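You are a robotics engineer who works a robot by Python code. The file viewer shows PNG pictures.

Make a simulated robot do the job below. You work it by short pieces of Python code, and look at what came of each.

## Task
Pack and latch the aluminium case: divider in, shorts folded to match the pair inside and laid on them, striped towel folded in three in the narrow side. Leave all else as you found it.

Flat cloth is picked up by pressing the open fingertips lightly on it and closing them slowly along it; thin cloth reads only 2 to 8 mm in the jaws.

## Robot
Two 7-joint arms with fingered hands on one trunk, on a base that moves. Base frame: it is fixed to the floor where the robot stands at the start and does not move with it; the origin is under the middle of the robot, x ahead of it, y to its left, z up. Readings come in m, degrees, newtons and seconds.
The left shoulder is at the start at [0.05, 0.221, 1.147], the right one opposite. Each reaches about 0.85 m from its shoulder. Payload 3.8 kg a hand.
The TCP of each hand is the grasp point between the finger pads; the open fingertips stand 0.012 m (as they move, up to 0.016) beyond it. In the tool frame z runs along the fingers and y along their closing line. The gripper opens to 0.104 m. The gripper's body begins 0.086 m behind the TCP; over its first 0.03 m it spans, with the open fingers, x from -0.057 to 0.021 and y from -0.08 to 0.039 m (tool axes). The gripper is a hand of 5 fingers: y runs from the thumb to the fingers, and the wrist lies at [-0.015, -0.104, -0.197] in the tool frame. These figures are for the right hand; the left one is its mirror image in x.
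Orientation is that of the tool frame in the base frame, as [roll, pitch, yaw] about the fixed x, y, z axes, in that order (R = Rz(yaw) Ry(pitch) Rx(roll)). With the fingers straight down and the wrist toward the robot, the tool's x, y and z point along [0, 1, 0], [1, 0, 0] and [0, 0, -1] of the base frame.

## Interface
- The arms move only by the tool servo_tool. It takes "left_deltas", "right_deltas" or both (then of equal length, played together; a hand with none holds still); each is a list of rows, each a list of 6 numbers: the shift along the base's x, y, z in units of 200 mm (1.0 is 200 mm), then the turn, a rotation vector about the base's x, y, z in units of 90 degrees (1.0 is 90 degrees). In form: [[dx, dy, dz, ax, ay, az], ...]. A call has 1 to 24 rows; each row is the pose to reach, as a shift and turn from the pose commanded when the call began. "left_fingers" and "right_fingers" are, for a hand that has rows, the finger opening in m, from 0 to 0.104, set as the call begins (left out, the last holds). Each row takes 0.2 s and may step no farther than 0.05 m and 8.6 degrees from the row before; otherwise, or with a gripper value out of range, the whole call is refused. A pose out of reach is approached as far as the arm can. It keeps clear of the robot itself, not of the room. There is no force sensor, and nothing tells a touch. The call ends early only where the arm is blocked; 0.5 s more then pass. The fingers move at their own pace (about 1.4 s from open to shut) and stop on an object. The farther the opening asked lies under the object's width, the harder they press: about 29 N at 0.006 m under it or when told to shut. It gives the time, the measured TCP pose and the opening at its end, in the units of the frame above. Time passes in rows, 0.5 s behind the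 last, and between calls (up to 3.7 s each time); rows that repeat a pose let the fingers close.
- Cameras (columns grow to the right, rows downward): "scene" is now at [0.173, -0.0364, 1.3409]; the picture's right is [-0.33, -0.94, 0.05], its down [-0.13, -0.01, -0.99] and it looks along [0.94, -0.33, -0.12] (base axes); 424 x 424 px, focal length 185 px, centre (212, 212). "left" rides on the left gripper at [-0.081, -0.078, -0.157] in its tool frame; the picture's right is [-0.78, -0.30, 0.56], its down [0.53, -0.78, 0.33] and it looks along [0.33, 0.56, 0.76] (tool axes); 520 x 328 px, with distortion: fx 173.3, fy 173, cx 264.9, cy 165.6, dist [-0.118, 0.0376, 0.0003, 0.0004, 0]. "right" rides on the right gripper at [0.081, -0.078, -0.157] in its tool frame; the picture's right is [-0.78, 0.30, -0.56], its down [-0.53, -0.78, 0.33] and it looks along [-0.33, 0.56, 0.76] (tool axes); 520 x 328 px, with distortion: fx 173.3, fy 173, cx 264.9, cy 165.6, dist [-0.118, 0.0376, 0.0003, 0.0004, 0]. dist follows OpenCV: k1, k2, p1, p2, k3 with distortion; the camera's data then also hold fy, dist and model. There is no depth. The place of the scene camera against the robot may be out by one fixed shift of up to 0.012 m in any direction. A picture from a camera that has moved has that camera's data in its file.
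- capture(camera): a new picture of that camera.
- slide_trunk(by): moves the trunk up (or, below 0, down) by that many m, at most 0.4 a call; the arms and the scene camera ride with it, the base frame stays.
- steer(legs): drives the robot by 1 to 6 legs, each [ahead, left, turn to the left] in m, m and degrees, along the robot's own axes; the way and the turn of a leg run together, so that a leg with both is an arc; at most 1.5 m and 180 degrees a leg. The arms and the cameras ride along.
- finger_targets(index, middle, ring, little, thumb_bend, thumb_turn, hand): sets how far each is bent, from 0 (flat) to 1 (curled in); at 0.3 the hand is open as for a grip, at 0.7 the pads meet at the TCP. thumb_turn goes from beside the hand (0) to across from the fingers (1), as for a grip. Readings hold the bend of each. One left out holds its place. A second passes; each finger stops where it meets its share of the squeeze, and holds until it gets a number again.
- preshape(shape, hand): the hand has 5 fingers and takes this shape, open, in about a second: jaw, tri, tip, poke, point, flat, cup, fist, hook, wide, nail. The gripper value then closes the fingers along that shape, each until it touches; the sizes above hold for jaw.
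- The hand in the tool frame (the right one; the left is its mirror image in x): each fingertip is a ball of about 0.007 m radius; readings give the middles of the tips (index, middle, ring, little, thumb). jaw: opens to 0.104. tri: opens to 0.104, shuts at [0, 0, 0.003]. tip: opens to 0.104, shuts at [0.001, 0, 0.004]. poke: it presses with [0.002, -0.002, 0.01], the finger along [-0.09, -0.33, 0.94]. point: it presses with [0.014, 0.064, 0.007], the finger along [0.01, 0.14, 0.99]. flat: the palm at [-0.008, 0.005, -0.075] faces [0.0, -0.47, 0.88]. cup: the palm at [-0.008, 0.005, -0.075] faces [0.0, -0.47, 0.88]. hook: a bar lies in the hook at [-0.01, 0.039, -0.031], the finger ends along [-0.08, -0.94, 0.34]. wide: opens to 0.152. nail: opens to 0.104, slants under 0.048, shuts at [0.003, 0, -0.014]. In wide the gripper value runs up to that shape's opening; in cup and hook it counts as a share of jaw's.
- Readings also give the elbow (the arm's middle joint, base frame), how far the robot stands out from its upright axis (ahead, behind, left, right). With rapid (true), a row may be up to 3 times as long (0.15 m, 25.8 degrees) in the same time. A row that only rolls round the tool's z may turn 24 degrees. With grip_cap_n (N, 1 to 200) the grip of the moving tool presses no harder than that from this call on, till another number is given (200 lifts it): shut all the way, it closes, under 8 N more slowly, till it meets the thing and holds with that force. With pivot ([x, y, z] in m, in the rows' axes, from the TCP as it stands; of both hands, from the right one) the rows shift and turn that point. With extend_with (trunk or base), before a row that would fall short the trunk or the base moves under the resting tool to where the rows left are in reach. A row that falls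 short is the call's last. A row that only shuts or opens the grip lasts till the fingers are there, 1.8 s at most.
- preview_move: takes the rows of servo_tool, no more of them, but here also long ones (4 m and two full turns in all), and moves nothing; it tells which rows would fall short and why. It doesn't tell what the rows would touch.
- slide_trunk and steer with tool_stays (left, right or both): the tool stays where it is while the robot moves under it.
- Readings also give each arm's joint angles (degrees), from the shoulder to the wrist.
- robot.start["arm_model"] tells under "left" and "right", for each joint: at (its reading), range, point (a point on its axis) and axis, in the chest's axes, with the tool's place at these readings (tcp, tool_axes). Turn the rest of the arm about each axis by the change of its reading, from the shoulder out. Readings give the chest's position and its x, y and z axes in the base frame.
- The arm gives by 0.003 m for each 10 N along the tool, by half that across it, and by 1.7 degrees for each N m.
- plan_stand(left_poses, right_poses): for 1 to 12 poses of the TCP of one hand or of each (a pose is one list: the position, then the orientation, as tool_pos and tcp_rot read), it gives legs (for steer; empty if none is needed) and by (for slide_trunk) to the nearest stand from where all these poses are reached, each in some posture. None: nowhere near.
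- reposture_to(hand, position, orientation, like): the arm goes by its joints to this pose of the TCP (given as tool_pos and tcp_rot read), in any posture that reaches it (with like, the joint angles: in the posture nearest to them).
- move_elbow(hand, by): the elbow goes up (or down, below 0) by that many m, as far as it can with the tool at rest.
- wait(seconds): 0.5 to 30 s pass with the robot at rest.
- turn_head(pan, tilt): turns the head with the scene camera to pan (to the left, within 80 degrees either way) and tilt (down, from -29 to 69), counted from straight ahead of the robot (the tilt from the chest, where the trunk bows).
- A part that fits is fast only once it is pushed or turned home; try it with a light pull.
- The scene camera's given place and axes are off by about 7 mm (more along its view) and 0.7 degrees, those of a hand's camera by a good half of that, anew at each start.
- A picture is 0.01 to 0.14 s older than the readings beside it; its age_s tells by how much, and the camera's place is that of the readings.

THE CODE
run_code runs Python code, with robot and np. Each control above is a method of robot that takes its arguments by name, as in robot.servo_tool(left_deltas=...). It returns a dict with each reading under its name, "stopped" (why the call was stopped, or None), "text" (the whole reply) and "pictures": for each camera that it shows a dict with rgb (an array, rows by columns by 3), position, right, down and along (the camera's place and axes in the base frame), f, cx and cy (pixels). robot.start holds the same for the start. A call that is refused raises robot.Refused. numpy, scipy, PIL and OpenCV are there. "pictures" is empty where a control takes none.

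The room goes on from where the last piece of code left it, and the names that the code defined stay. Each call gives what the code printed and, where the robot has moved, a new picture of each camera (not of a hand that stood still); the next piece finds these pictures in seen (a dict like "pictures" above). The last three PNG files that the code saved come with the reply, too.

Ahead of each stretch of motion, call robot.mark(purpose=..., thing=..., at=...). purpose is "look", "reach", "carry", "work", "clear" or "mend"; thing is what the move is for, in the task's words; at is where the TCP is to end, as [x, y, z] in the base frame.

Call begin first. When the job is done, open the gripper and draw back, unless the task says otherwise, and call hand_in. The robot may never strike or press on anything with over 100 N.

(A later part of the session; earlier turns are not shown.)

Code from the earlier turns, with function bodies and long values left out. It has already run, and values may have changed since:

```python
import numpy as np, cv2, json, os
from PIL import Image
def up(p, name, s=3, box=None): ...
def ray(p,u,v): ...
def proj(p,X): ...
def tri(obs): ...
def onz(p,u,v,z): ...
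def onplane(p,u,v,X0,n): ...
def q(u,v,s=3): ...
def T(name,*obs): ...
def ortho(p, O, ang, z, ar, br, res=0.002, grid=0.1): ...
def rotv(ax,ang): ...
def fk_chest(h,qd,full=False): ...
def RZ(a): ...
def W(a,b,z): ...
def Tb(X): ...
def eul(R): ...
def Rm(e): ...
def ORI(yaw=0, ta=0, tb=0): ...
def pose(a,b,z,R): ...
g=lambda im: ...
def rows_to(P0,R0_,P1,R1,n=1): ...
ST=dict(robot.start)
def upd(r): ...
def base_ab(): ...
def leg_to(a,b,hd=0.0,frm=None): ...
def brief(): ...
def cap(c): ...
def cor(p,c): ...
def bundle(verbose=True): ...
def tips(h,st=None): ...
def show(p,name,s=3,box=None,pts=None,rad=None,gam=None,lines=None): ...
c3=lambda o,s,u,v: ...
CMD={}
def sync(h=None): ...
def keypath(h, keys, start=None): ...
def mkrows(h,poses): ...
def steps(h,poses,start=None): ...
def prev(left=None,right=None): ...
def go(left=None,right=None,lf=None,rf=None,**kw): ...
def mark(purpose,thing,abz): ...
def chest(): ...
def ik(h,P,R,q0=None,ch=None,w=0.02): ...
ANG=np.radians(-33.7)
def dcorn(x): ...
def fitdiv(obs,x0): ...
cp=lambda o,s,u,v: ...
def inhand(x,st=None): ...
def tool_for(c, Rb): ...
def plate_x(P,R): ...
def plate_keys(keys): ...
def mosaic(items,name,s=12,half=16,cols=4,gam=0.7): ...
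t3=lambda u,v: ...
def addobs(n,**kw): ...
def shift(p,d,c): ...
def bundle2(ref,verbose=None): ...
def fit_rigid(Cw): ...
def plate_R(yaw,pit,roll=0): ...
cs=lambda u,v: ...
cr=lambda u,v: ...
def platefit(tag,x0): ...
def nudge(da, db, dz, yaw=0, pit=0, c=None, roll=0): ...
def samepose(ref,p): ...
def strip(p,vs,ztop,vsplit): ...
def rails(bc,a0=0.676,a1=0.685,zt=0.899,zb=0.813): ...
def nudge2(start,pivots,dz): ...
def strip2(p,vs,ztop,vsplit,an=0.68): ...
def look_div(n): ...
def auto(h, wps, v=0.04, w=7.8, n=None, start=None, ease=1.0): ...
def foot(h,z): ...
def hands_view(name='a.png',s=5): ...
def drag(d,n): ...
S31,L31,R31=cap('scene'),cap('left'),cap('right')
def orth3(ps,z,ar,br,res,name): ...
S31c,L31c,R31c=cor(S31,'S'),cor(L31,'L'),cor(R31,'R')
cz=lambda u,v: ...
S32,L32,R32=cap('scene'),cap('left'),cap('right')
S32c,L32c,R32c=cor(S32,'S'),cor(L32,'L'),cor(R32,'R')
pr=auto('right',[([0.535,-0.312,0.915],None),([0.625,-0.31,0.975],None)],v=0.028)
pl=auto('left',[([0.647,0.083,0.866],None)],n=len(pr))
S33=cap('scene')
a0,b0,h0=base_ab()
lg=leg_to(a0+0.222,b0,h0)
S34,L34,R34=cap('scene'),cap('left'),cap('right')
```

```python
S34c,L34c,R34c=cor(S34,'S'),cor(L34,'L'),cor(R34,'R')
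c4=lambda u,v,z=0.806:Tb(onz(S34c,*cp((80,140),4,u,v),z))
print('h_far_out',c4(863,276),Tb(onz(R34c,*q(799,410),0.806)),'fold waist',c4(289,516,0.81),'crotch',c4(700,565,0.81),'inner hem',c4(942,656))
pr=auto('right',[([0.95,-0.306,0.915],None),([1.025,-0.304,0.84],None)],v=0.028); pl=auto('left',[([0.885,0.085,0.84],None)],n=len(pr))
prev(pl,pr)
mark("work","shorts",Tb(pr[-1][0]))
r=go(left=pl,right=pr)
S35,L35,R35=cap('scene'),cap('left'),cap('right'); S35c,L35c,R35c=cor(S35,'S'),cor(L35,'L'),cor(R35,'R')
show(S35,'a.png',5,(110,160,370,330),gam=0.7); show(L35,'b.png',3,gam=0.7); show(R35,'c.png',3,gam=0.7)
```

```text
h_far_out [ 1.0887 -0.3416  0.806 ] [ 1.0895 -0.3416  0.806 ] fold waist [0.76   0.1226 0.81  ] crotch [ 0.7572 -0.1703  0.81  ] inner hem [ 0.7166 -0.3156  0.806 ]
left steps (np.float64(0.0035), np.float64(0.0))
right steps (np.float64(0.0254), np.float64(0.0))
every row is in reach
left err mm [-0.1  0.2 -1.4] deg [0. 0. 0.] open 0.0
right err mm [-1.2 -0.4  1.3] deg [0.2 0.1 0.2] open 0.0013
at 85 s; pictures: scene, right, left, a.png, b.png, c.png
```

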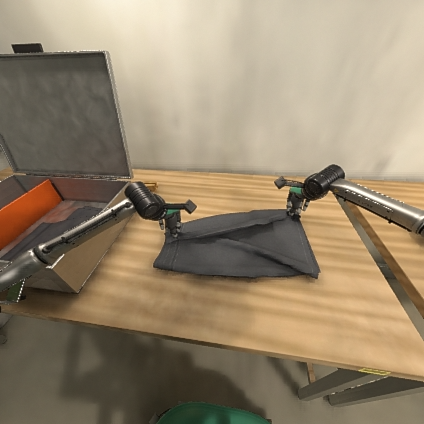

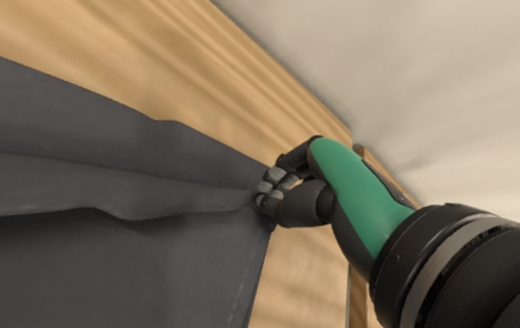

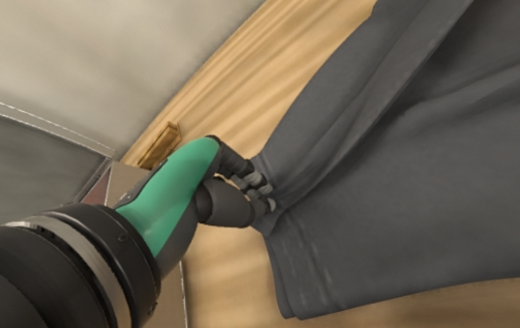

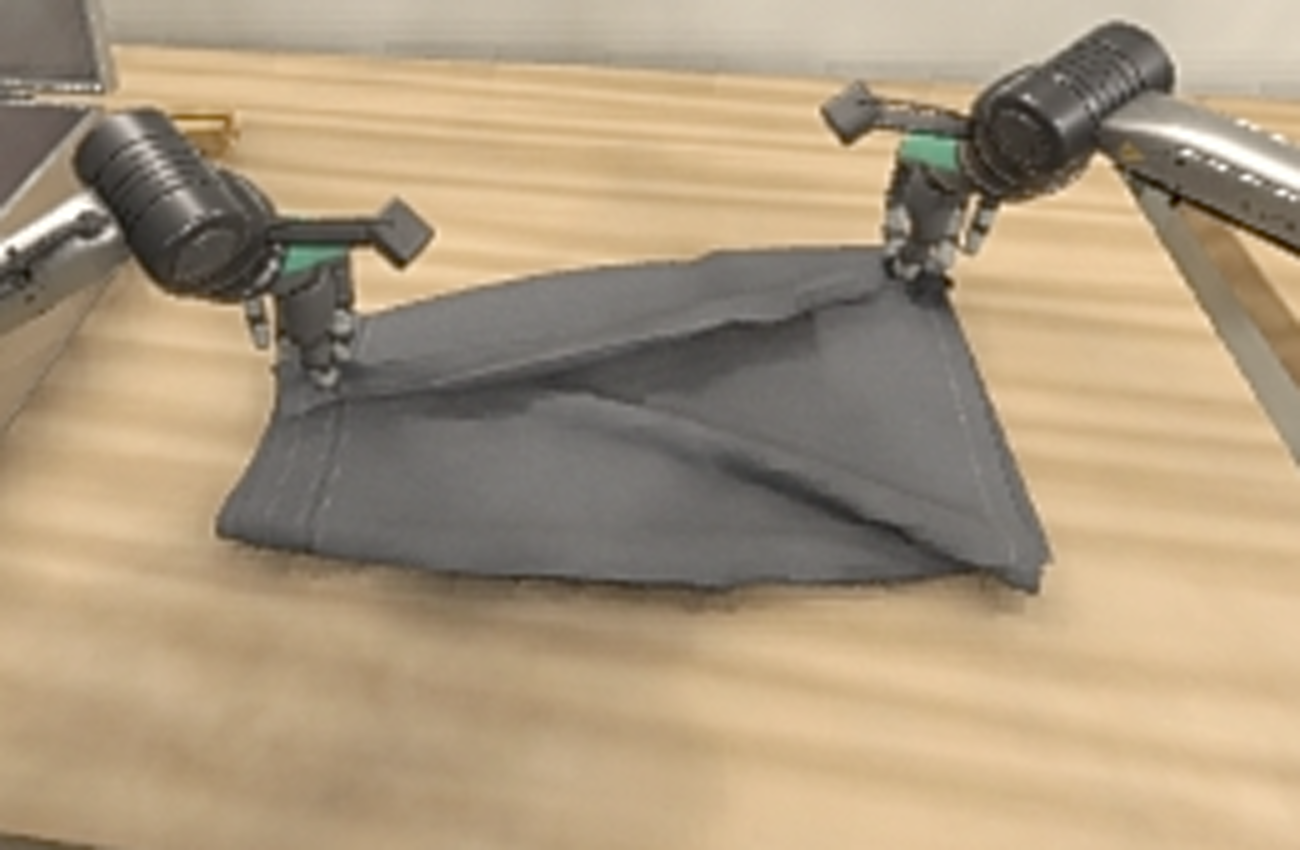

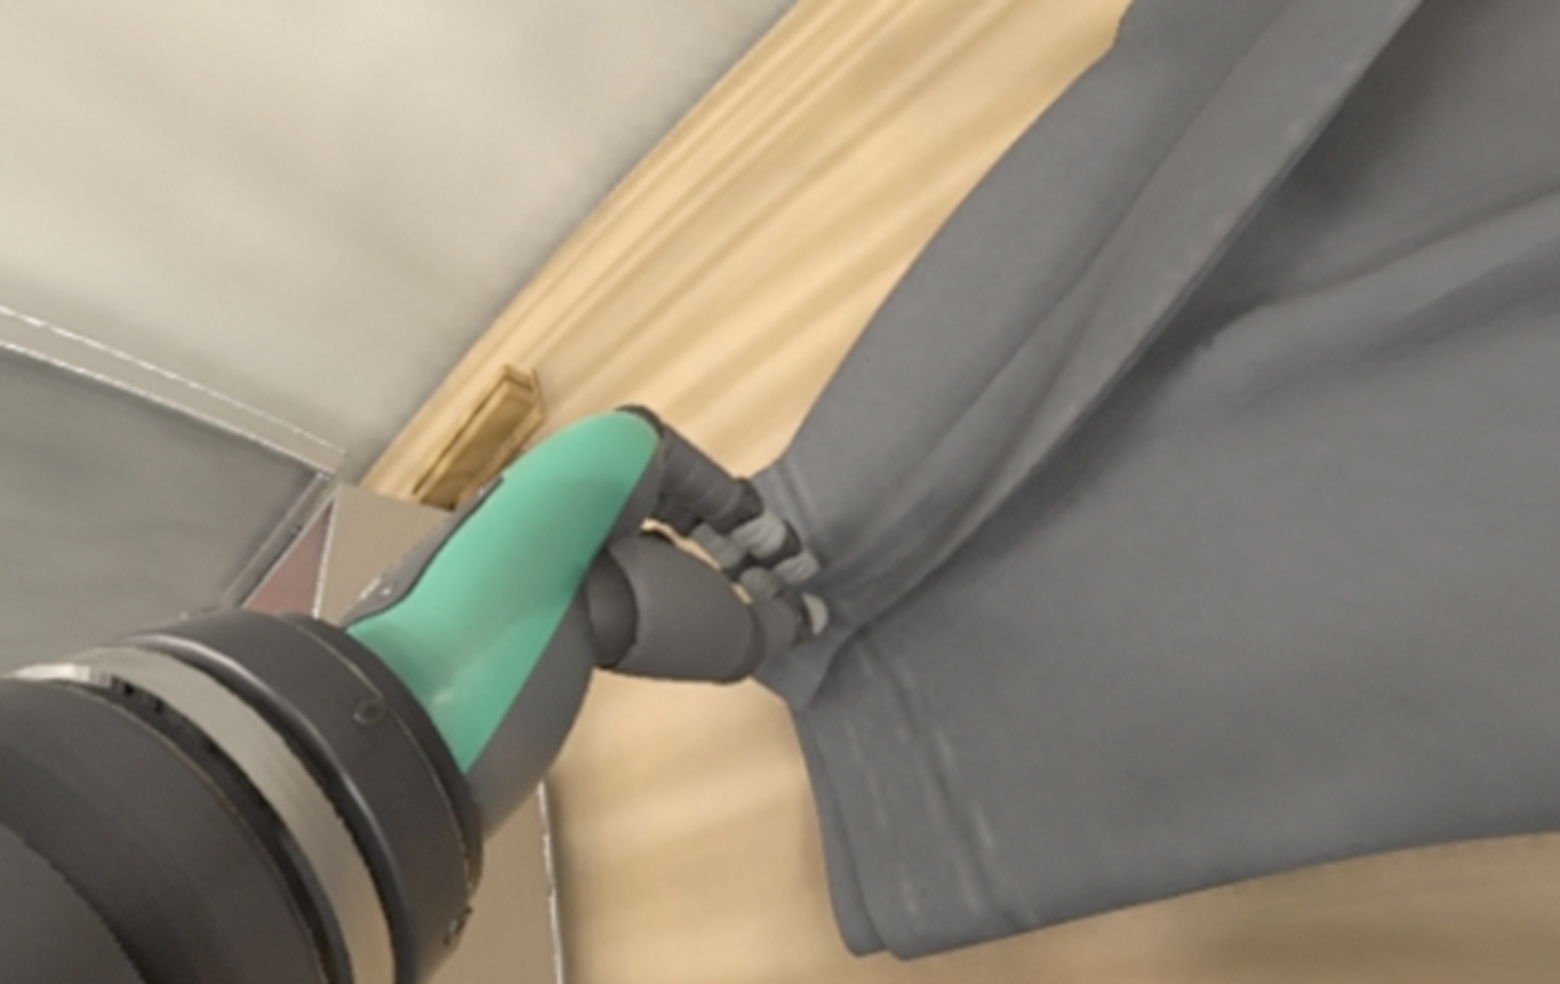

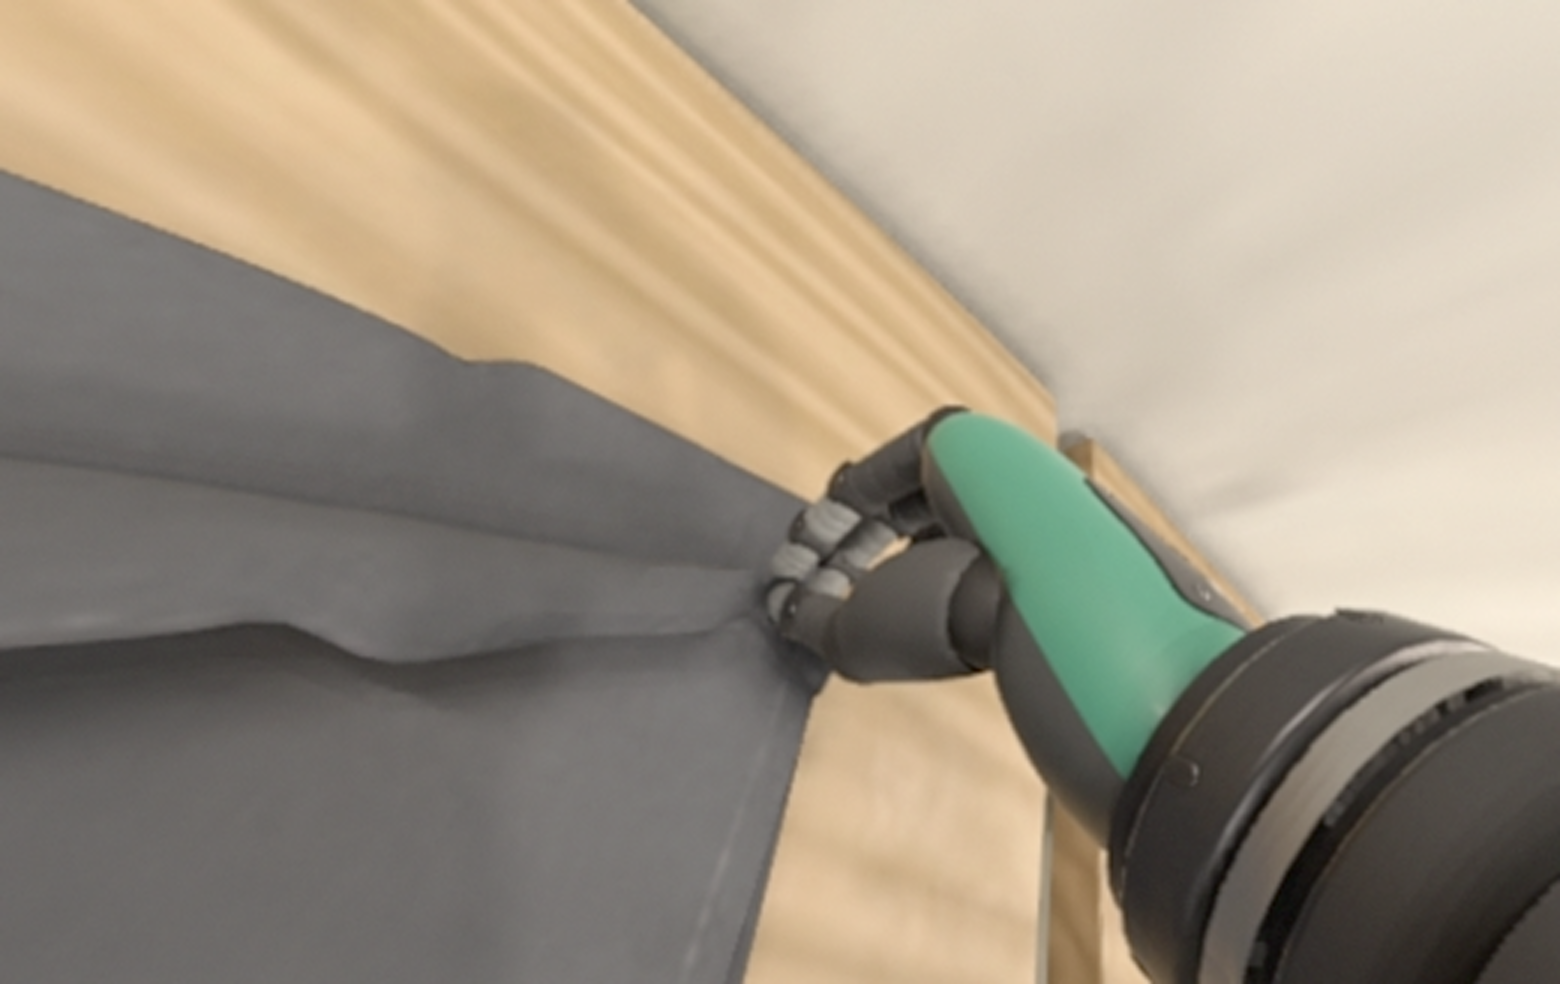

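```python
pr=auto('right',[([1.045,-0.316,0.836],None)],n=4); pl=auto('left',[([0.897,0.09,0.834],None)],n=4)
prev(pl,pr)
mark("work","shorts",Tb(pr[-1][0]))
r=go(left=pl,right=pr)
S36,L36,R36=cap('scene'),cap('left'),cap('right'); S36c,L36c,R36c=cor(S36,'S'),cor(L36,'L'),cor(R36,'R')
def gam(p,g=0.65):
    o=dict(p); o['rgb']=(255*(p['rgb']/255.)**g).astype(np.uint8); return o
orth3([gam(S35c),gam(S36c)],0.81,(0.7,1.15),(-0.42,0.18),0.00075,'a.png'); show(R36,'c.png',3,gam=0.7)
```

```text
left steps (np.float64(0.0048), np.float64(0.0))
right steps (np.float64(0.0079), np.float64(0.0))
every row is in reach
left err mm [-0.6 -0.3 -0.9] deg [-0.1  0.   0. ] open 0.0
right err mm [ 1.4  0.9 -1.1] deg [0.1 0.1 0.2] open 0.0013
at 86 s; pictures: scene, right, left, a.png, c.png
```

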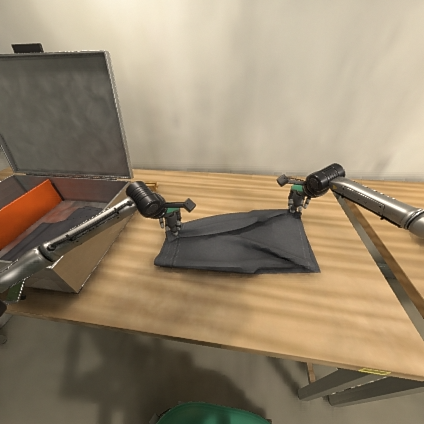

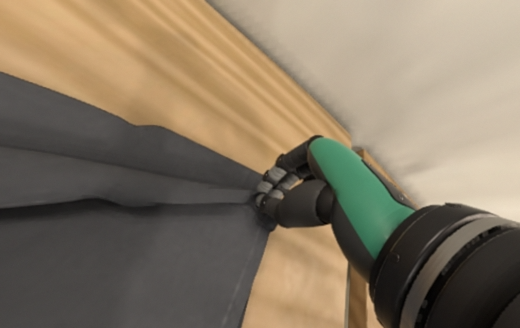

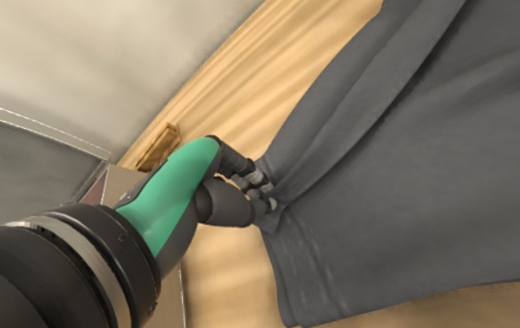

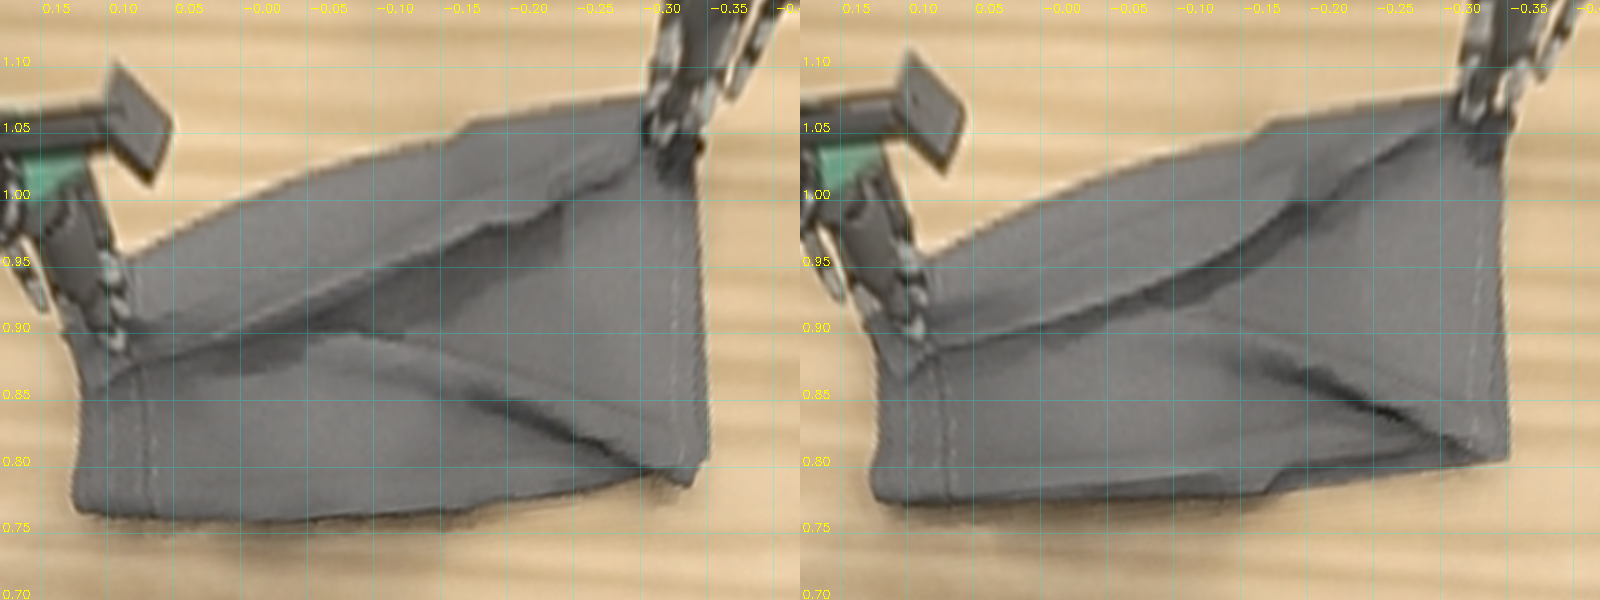

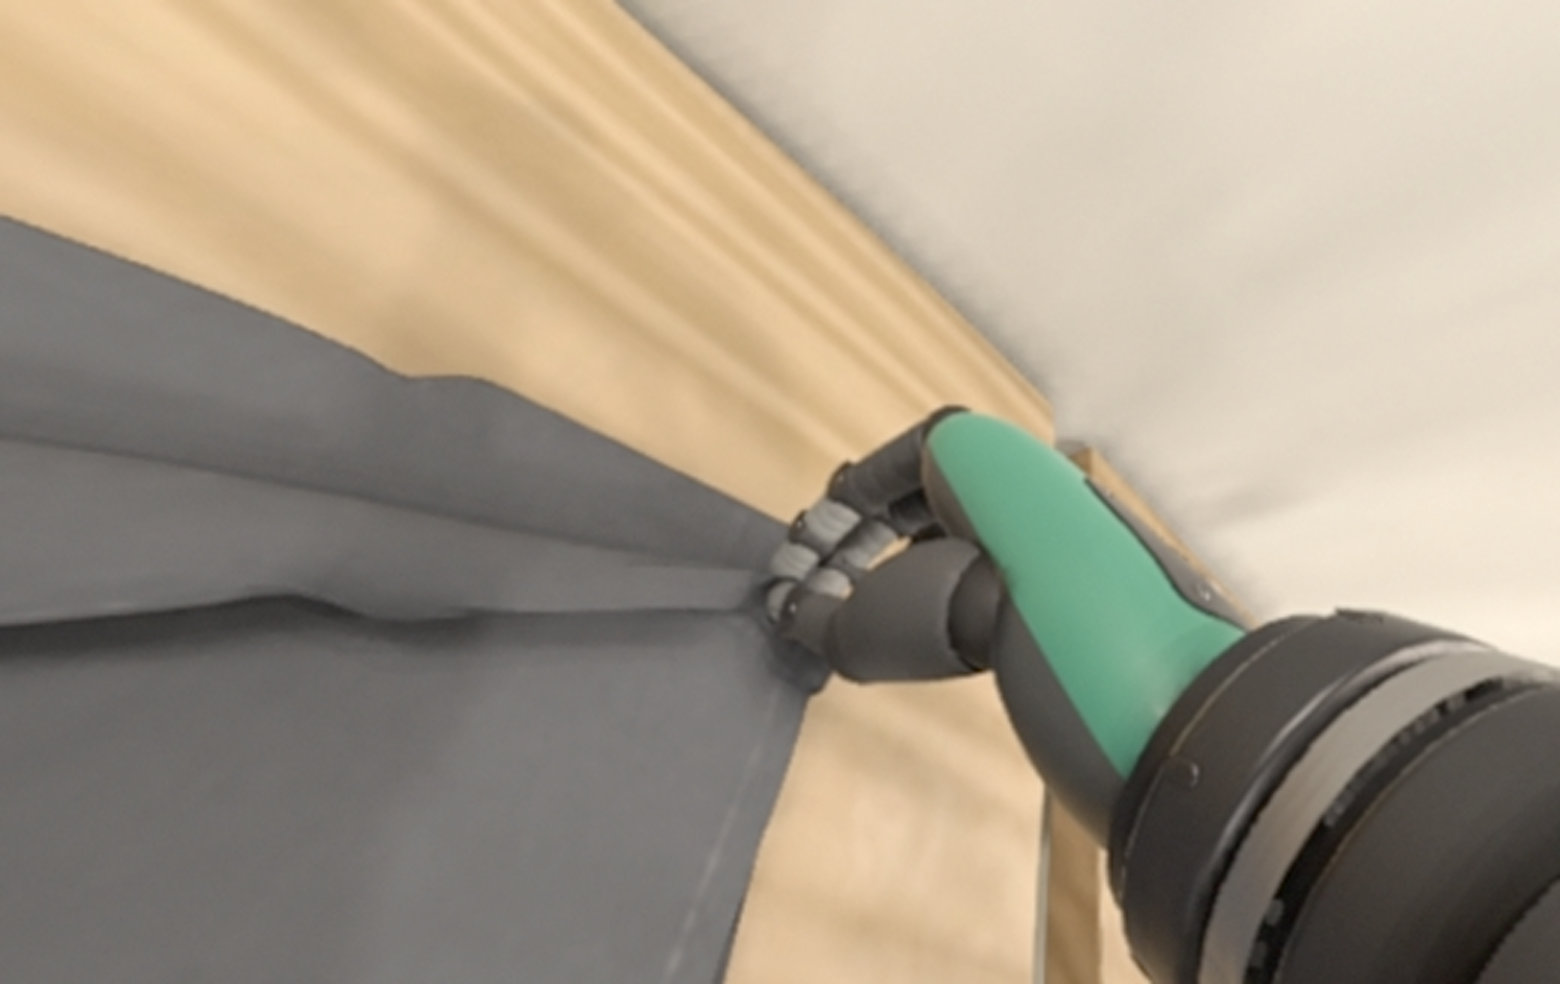

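```python
brief()
S=cap('scene')
show(S,'s.png',3)
hands_view()
```

```text
t 86.2 stopped None base [ 0.313 -0.114  0.1  ] chest [ 0.327  -0.1124  1.1529] trunk [-0.224, 0.232]
left [0.8964 0.0897 0.8331] y [ 0.999 -0.    -0.052] z [-0.052 -0.002 -0.999] open 0.0 q [54.0, 45.6, -51.2, 98.7, 38.9, -72.1, 43.1] elb [0.54 0.3  1.  ]
right [ 1.0464 -0.3151  0.8349] y [1.    0.003 0.   ] z [-0.     0.002 -1.   ] open 0.0013 q [82.9, 26.0, -80.8, 50.7, -120.7, 50.1, -148.1] elb [ 0.63 -0.44  1.08]
at 86 s; pictures: s.png, a.png
```

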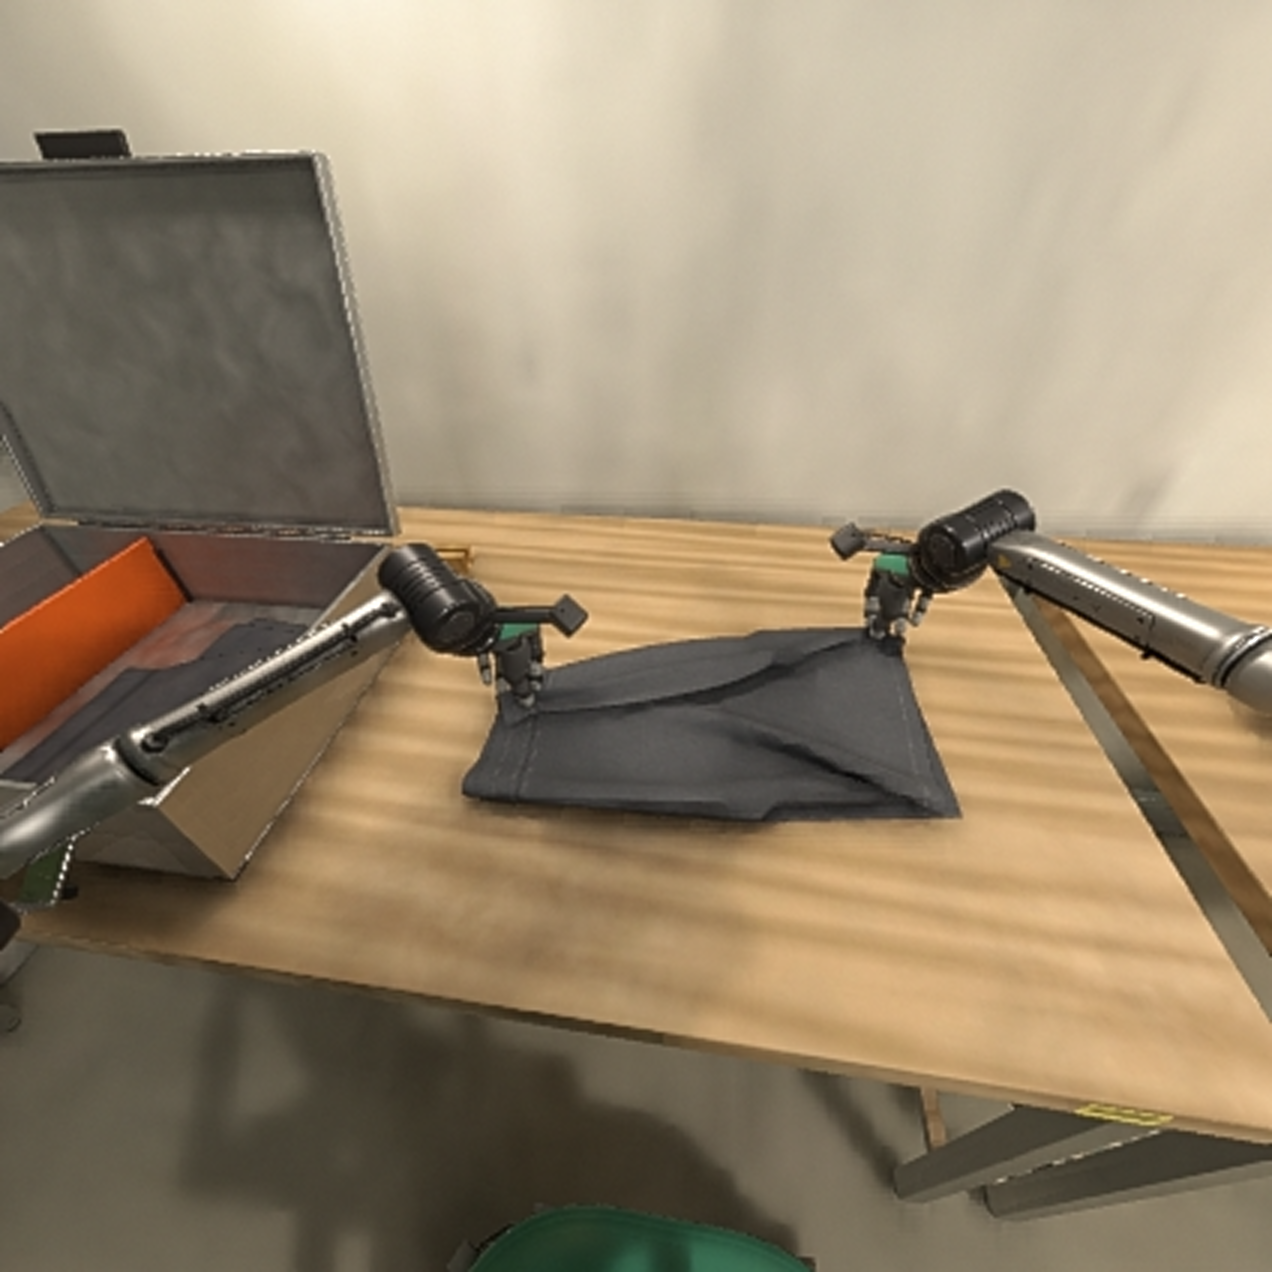

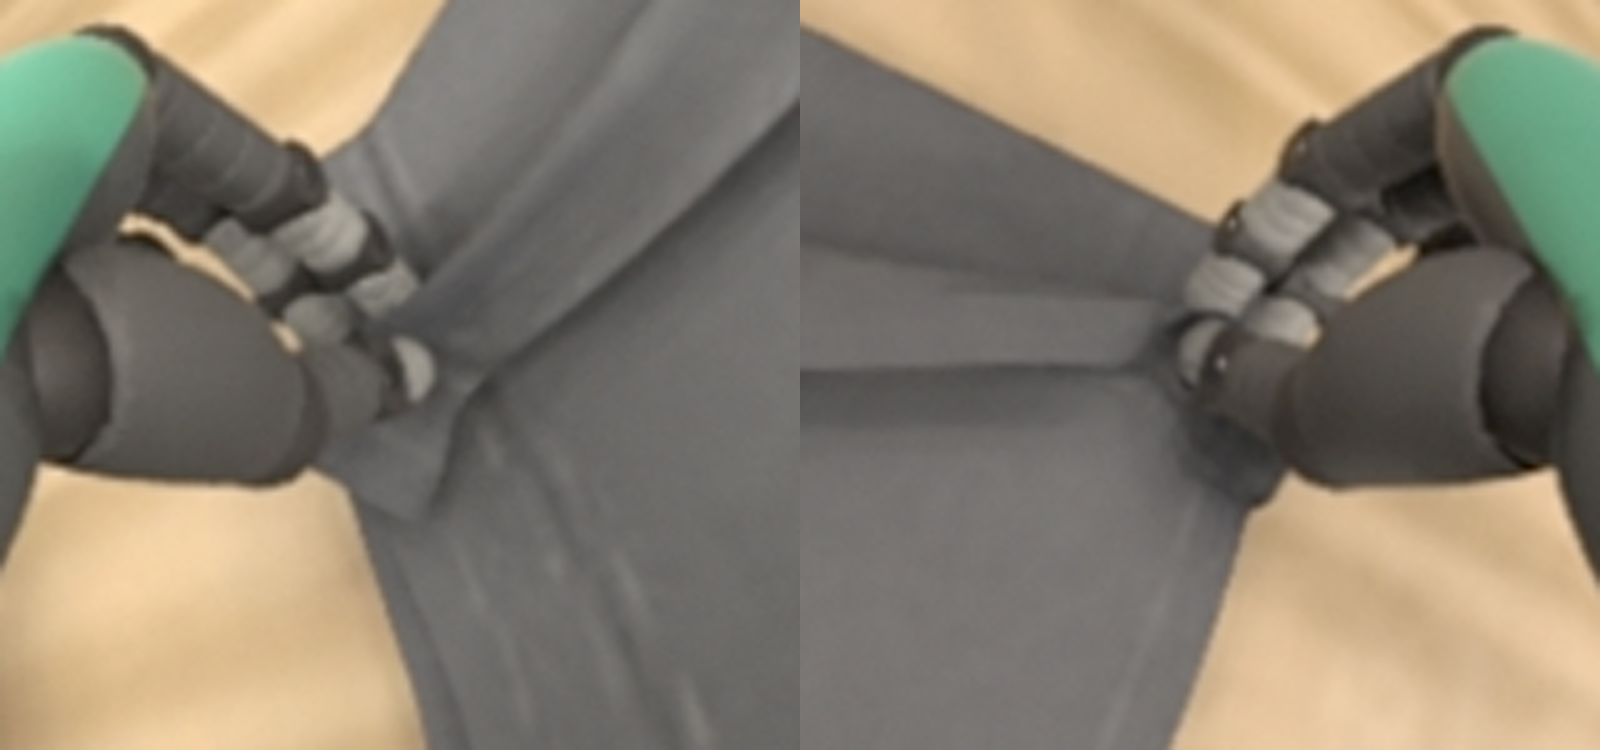

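```python
mark('clear','shorts',(0.897,0.09,0.834))
l=[CMD['left']]*4; r_=[CMD['right']]*4
r=go(l,r_,lf=0.08,rf=0.08)
brief()
S=cap('scene'); show(S,'s.png',6,(130,160,350,300),gam=0.8)
L,R=cap('left'),cap('right')
Image.fromarray(np.hstack([show(L,None,3,(130,60,420,328),gam=0.75),show(R,None,3,(110,60,400,328),gam=0.75)])).save('a.png')
```

```text
left err mm [-0.3 -0.1 -1.2] deg [0. 0. 0.] open 0.0814
right err mm [-0.6  0.8 -0.9] deg [ 0.1 -0.   0. ] open 0.0817
t 88.5 stopped None base [ 0.313 -0.114  0.1  ] chest [ 0.3269 -0.1124  1.1529] trunk [-0.224, 0.232]
left [0.8967 0.0899 0.8328] y [ 0.999 -0.    -0.052] z [-0.052  0.    -0.999] open 0.0814 q [54.0, 45.5, -51.2, 98.6, 38.8, -72.1, 43.1] elb [0.54 0.3  1.01]
right [ 1.0444 -0.3152  0.8351] y [ 1.    -0.     0.002] z [ 0.002  0.002 -1.   ] open 0.0817 q [82.9, 26.1, -80.8, 50.8, -120.9, 50.1, -148.0] elb [ 0.63 -0.44  1.08]
at 88 s; pictures: scene, right, left, s.png, a.png
```

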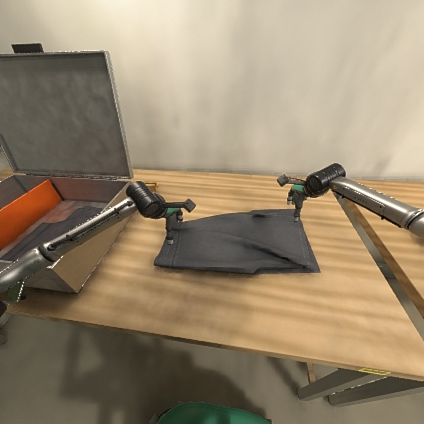

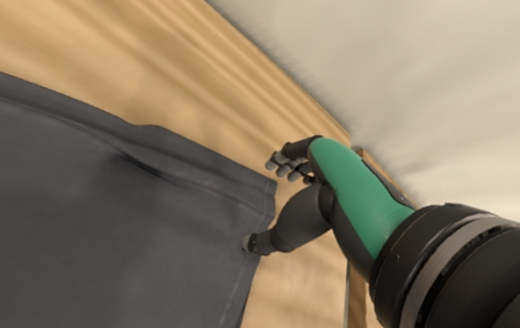

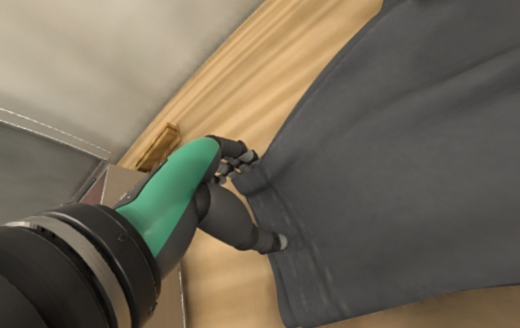

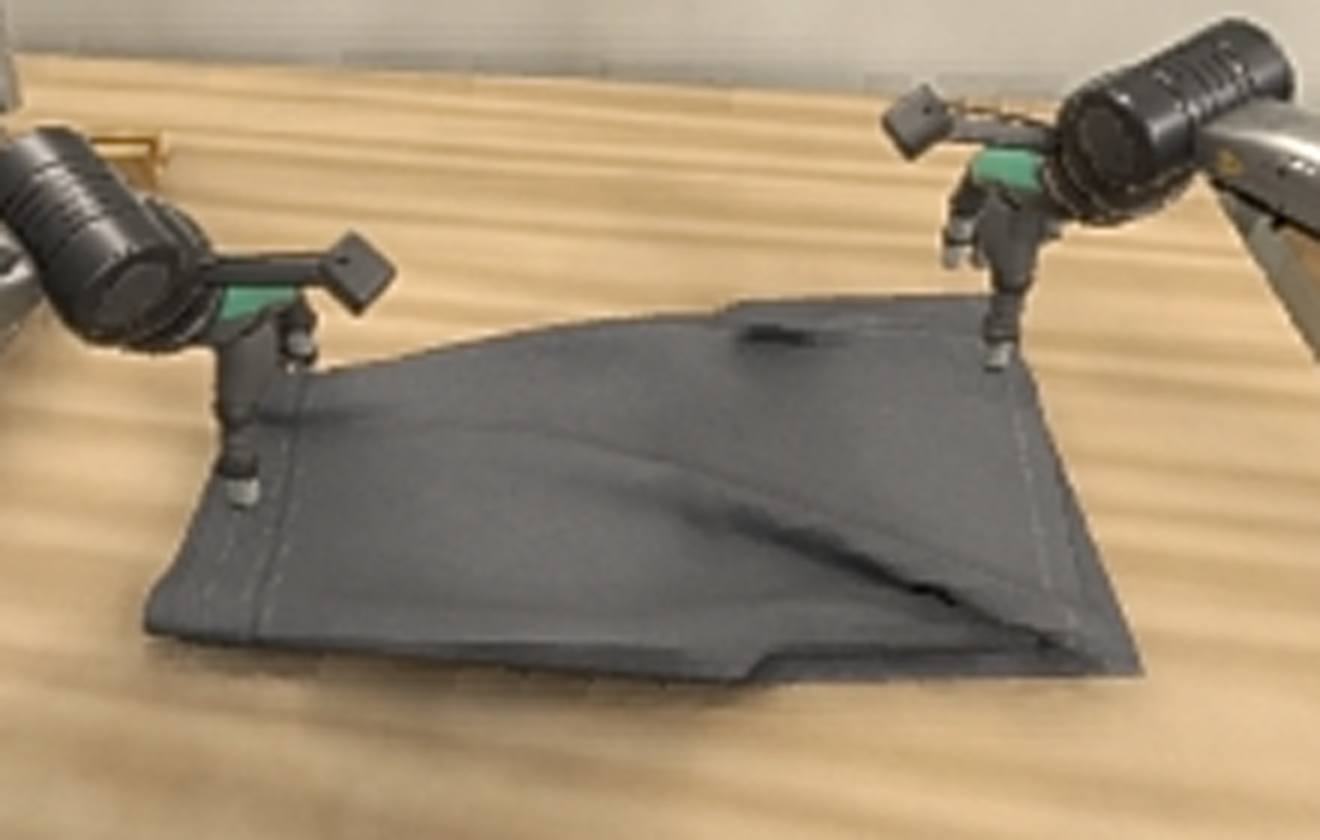

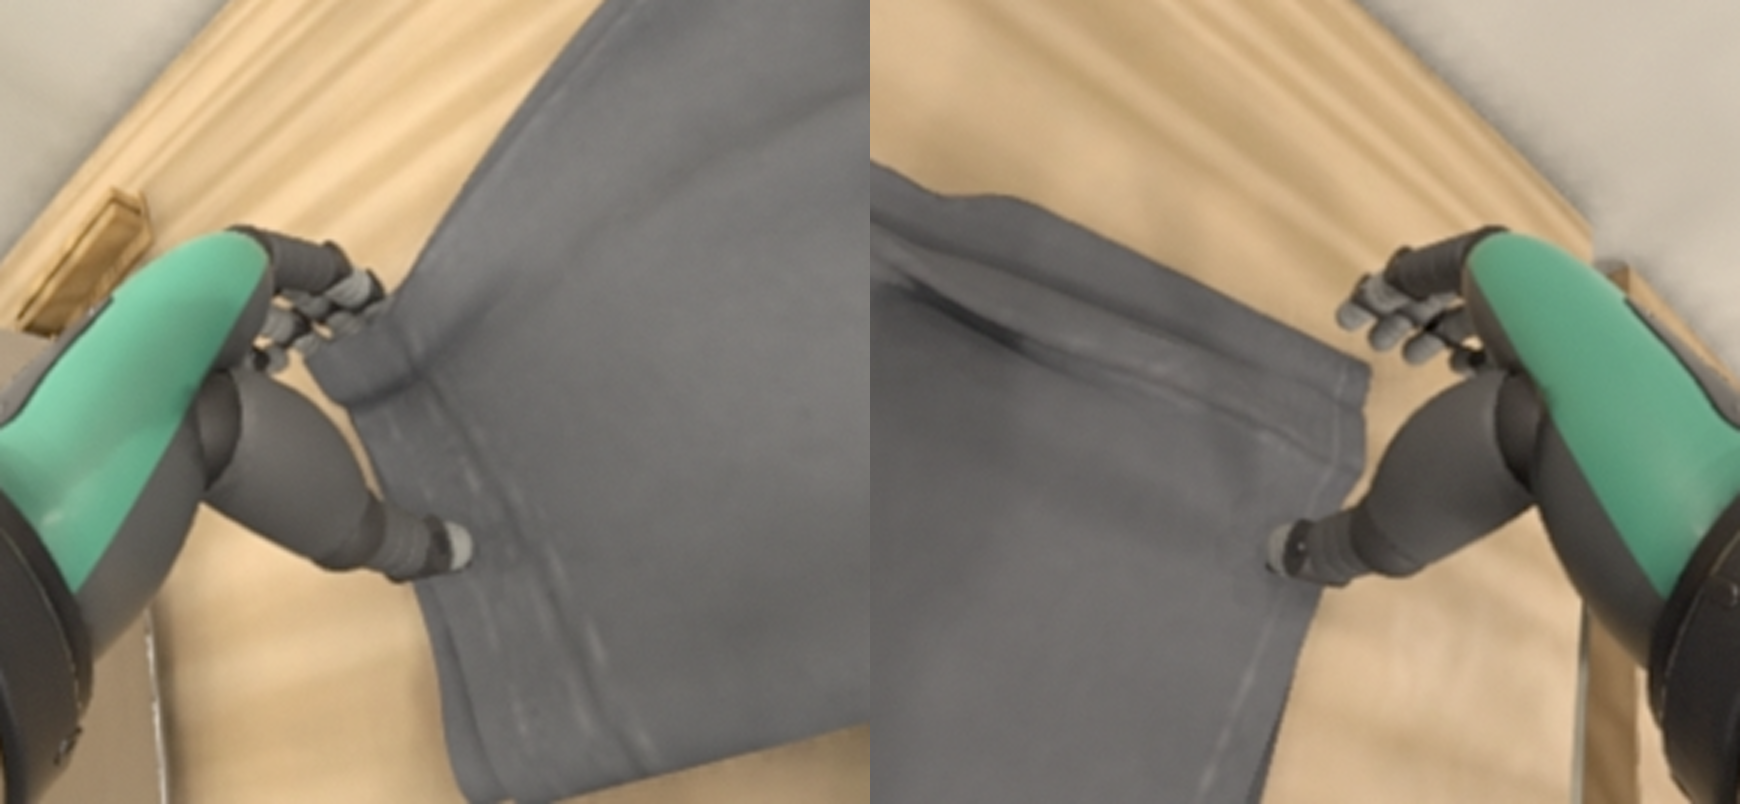

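```python
S,L,R=cor(cap('scene'),'S'),cor(cap('left'),'L'),cor(cap('right'),'R')
S40,L40,R40=S,L,R
im=show(R,None,6,(60,90,320,270),gam=0.8)
im=np.clip((im.astype(float)-60)*2.6,0,255).astype(np.uint8)
Image.fromarray(im).save('a.png')
ims=[ortho(p,(0,0),ANG,0.81,(0.72,1.14),(-0.42,0.18),0.001,0.05) for p in (S,L,R)]
ims=[np.clip((i.astype(float)-30)*2.0,0,255).astype(np.uint8) for i in ims]
Image.fromarray(np.hstack(ims)).save('b.png')
im=show(L,None,6,(290,0,460,130),gam=0.8)
im=np.clip((im.astype(float)-60)*2.6,0,255).astype(np.uint8)
Image.fromarray(im).save('c.png')
```

```text
at 88 s; pictures: a.png, b.png, c.png
```

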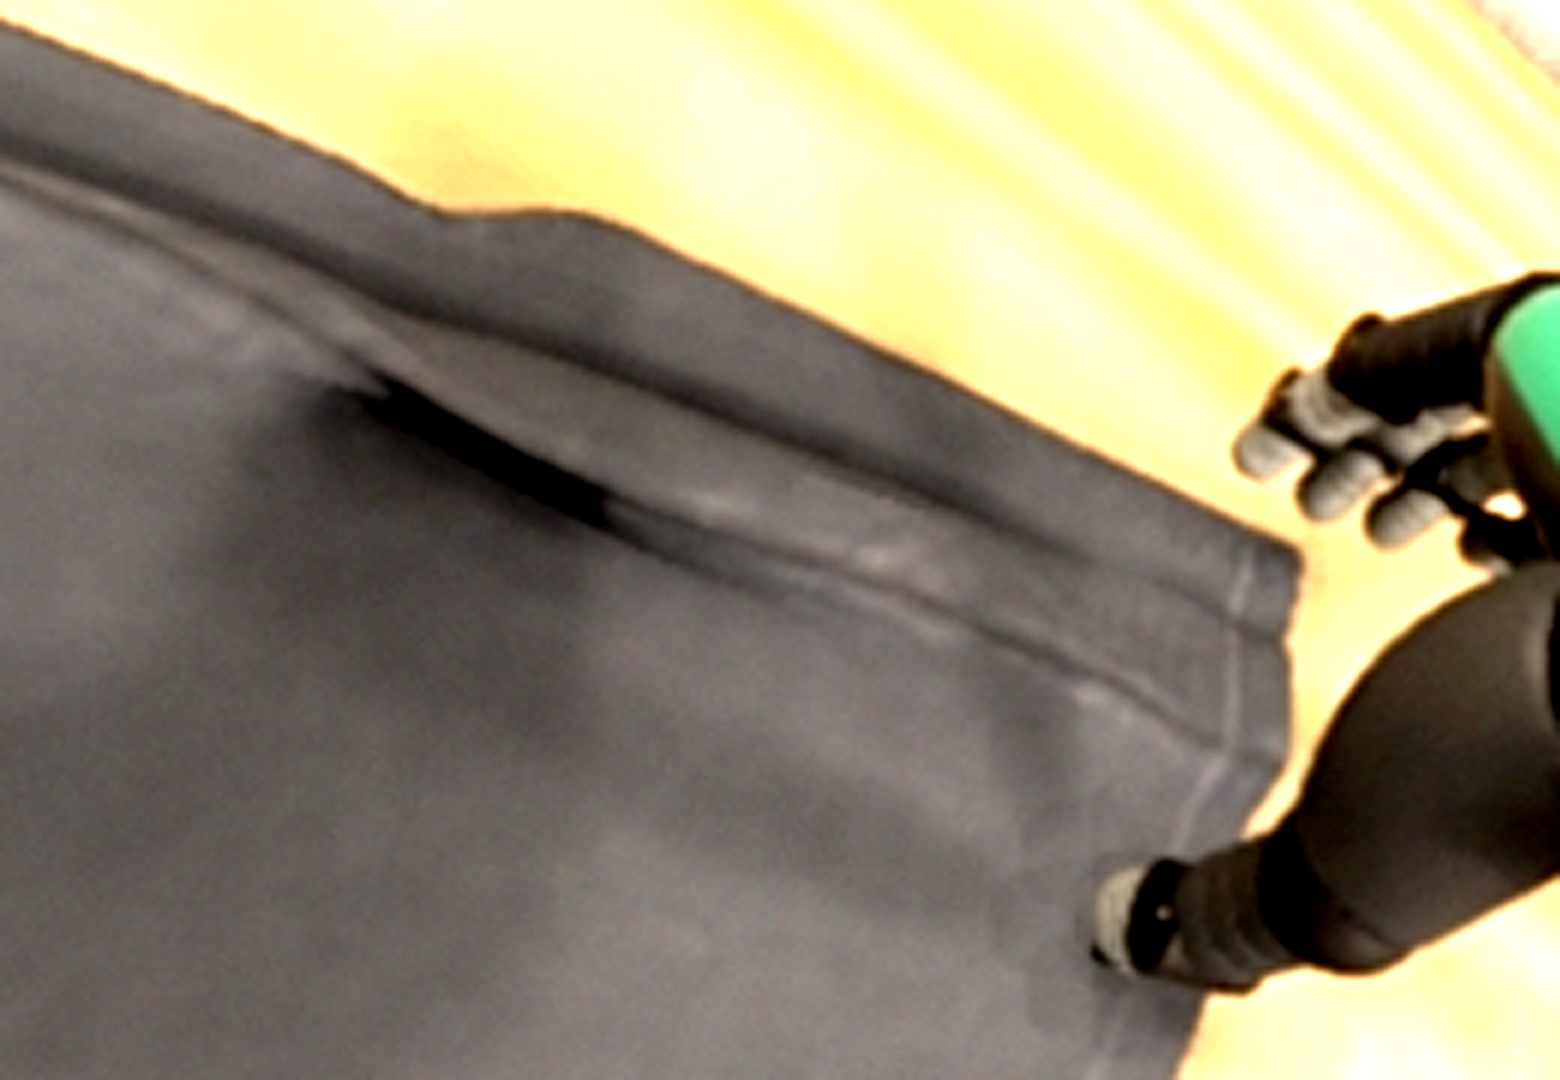

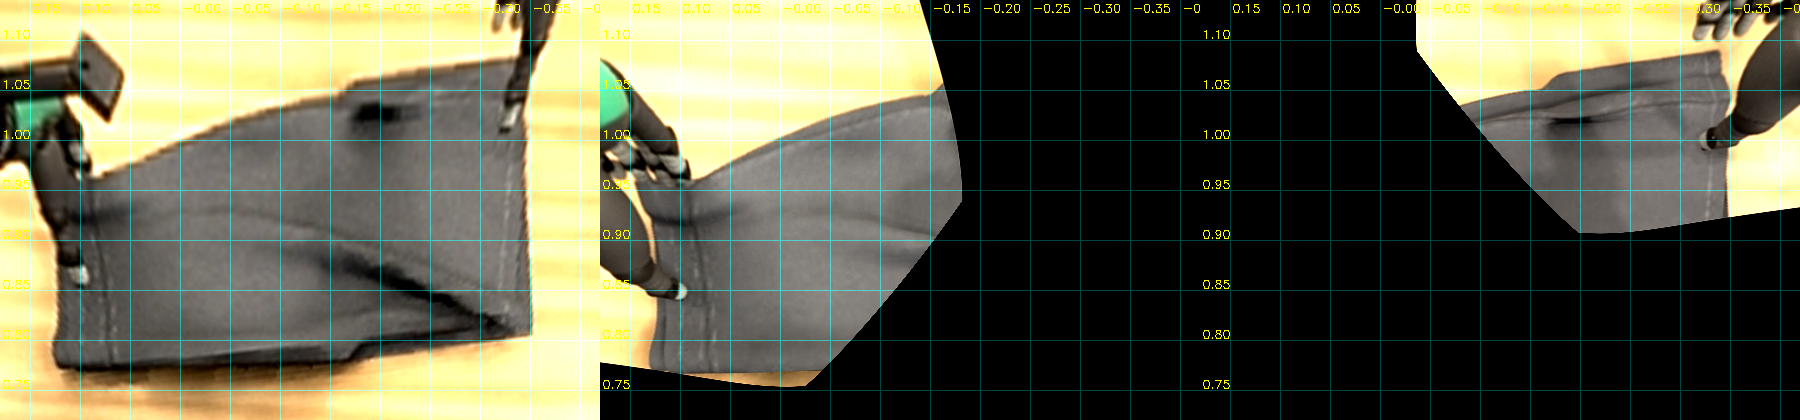

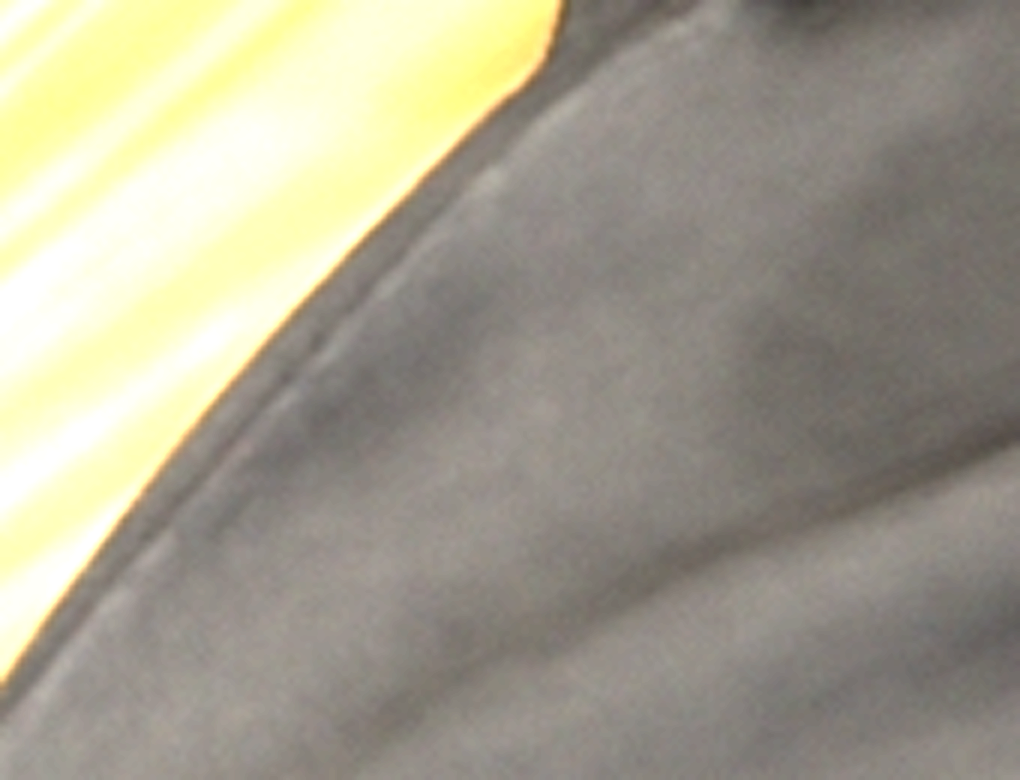

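```python
acc=np.mean([cap('scene')['rgb'].astype(float) for _ in range(8)],0)
Sa=dict(S40); Sa['rgb']=acc.astype(np.uint8)
im=show(Sa,None,14,(225,195,325,250))
im=np.clip((im.astype(float)-20)*2.6,0,255).astype(np.uint8)
Image.fromarray(im).save('a.png')
acc=np.mean([cap('right')['rgb'].astype(float) for _ in range(8)],0)
Ra=dict(R40); Ra['rgb']=acc.astype(np.uint8)
im=show(Ra,None,5,(0,50,320,328))
im=np.clip((im.astype(float)-45)*3.2,0,255).astype(np.uint8)
Image.fromarray(im).save('b.png')
print(Tb(R40['position']),Tb(S40['position']))
print(Tb(tips('right')),Tb(tips('left')))
```

```text
[ 0.9658 -0.2324  0.9943] [ 0.4859 -0.1023  1.2799]
[[ 1.0915 -0.3097  0.8316]
 [ 1.0912 -0.326   0.8309]
 [ 1.0925 -0.342   0.8352]
 [ 1.0914 -0.357   0.8494]
 [ 0.9961 -0.3167  0.8315]] [[0.9428 0.0836 0.826 ]
 [0.9442 0.1007 0.826 ]
 [0.9436 0.1177 0.8308]
 [0.9432 0.1317 0.8444]
 [0.8488 0.0913 0.8314]]
at 88 s; pictures: a.png, b.png
```

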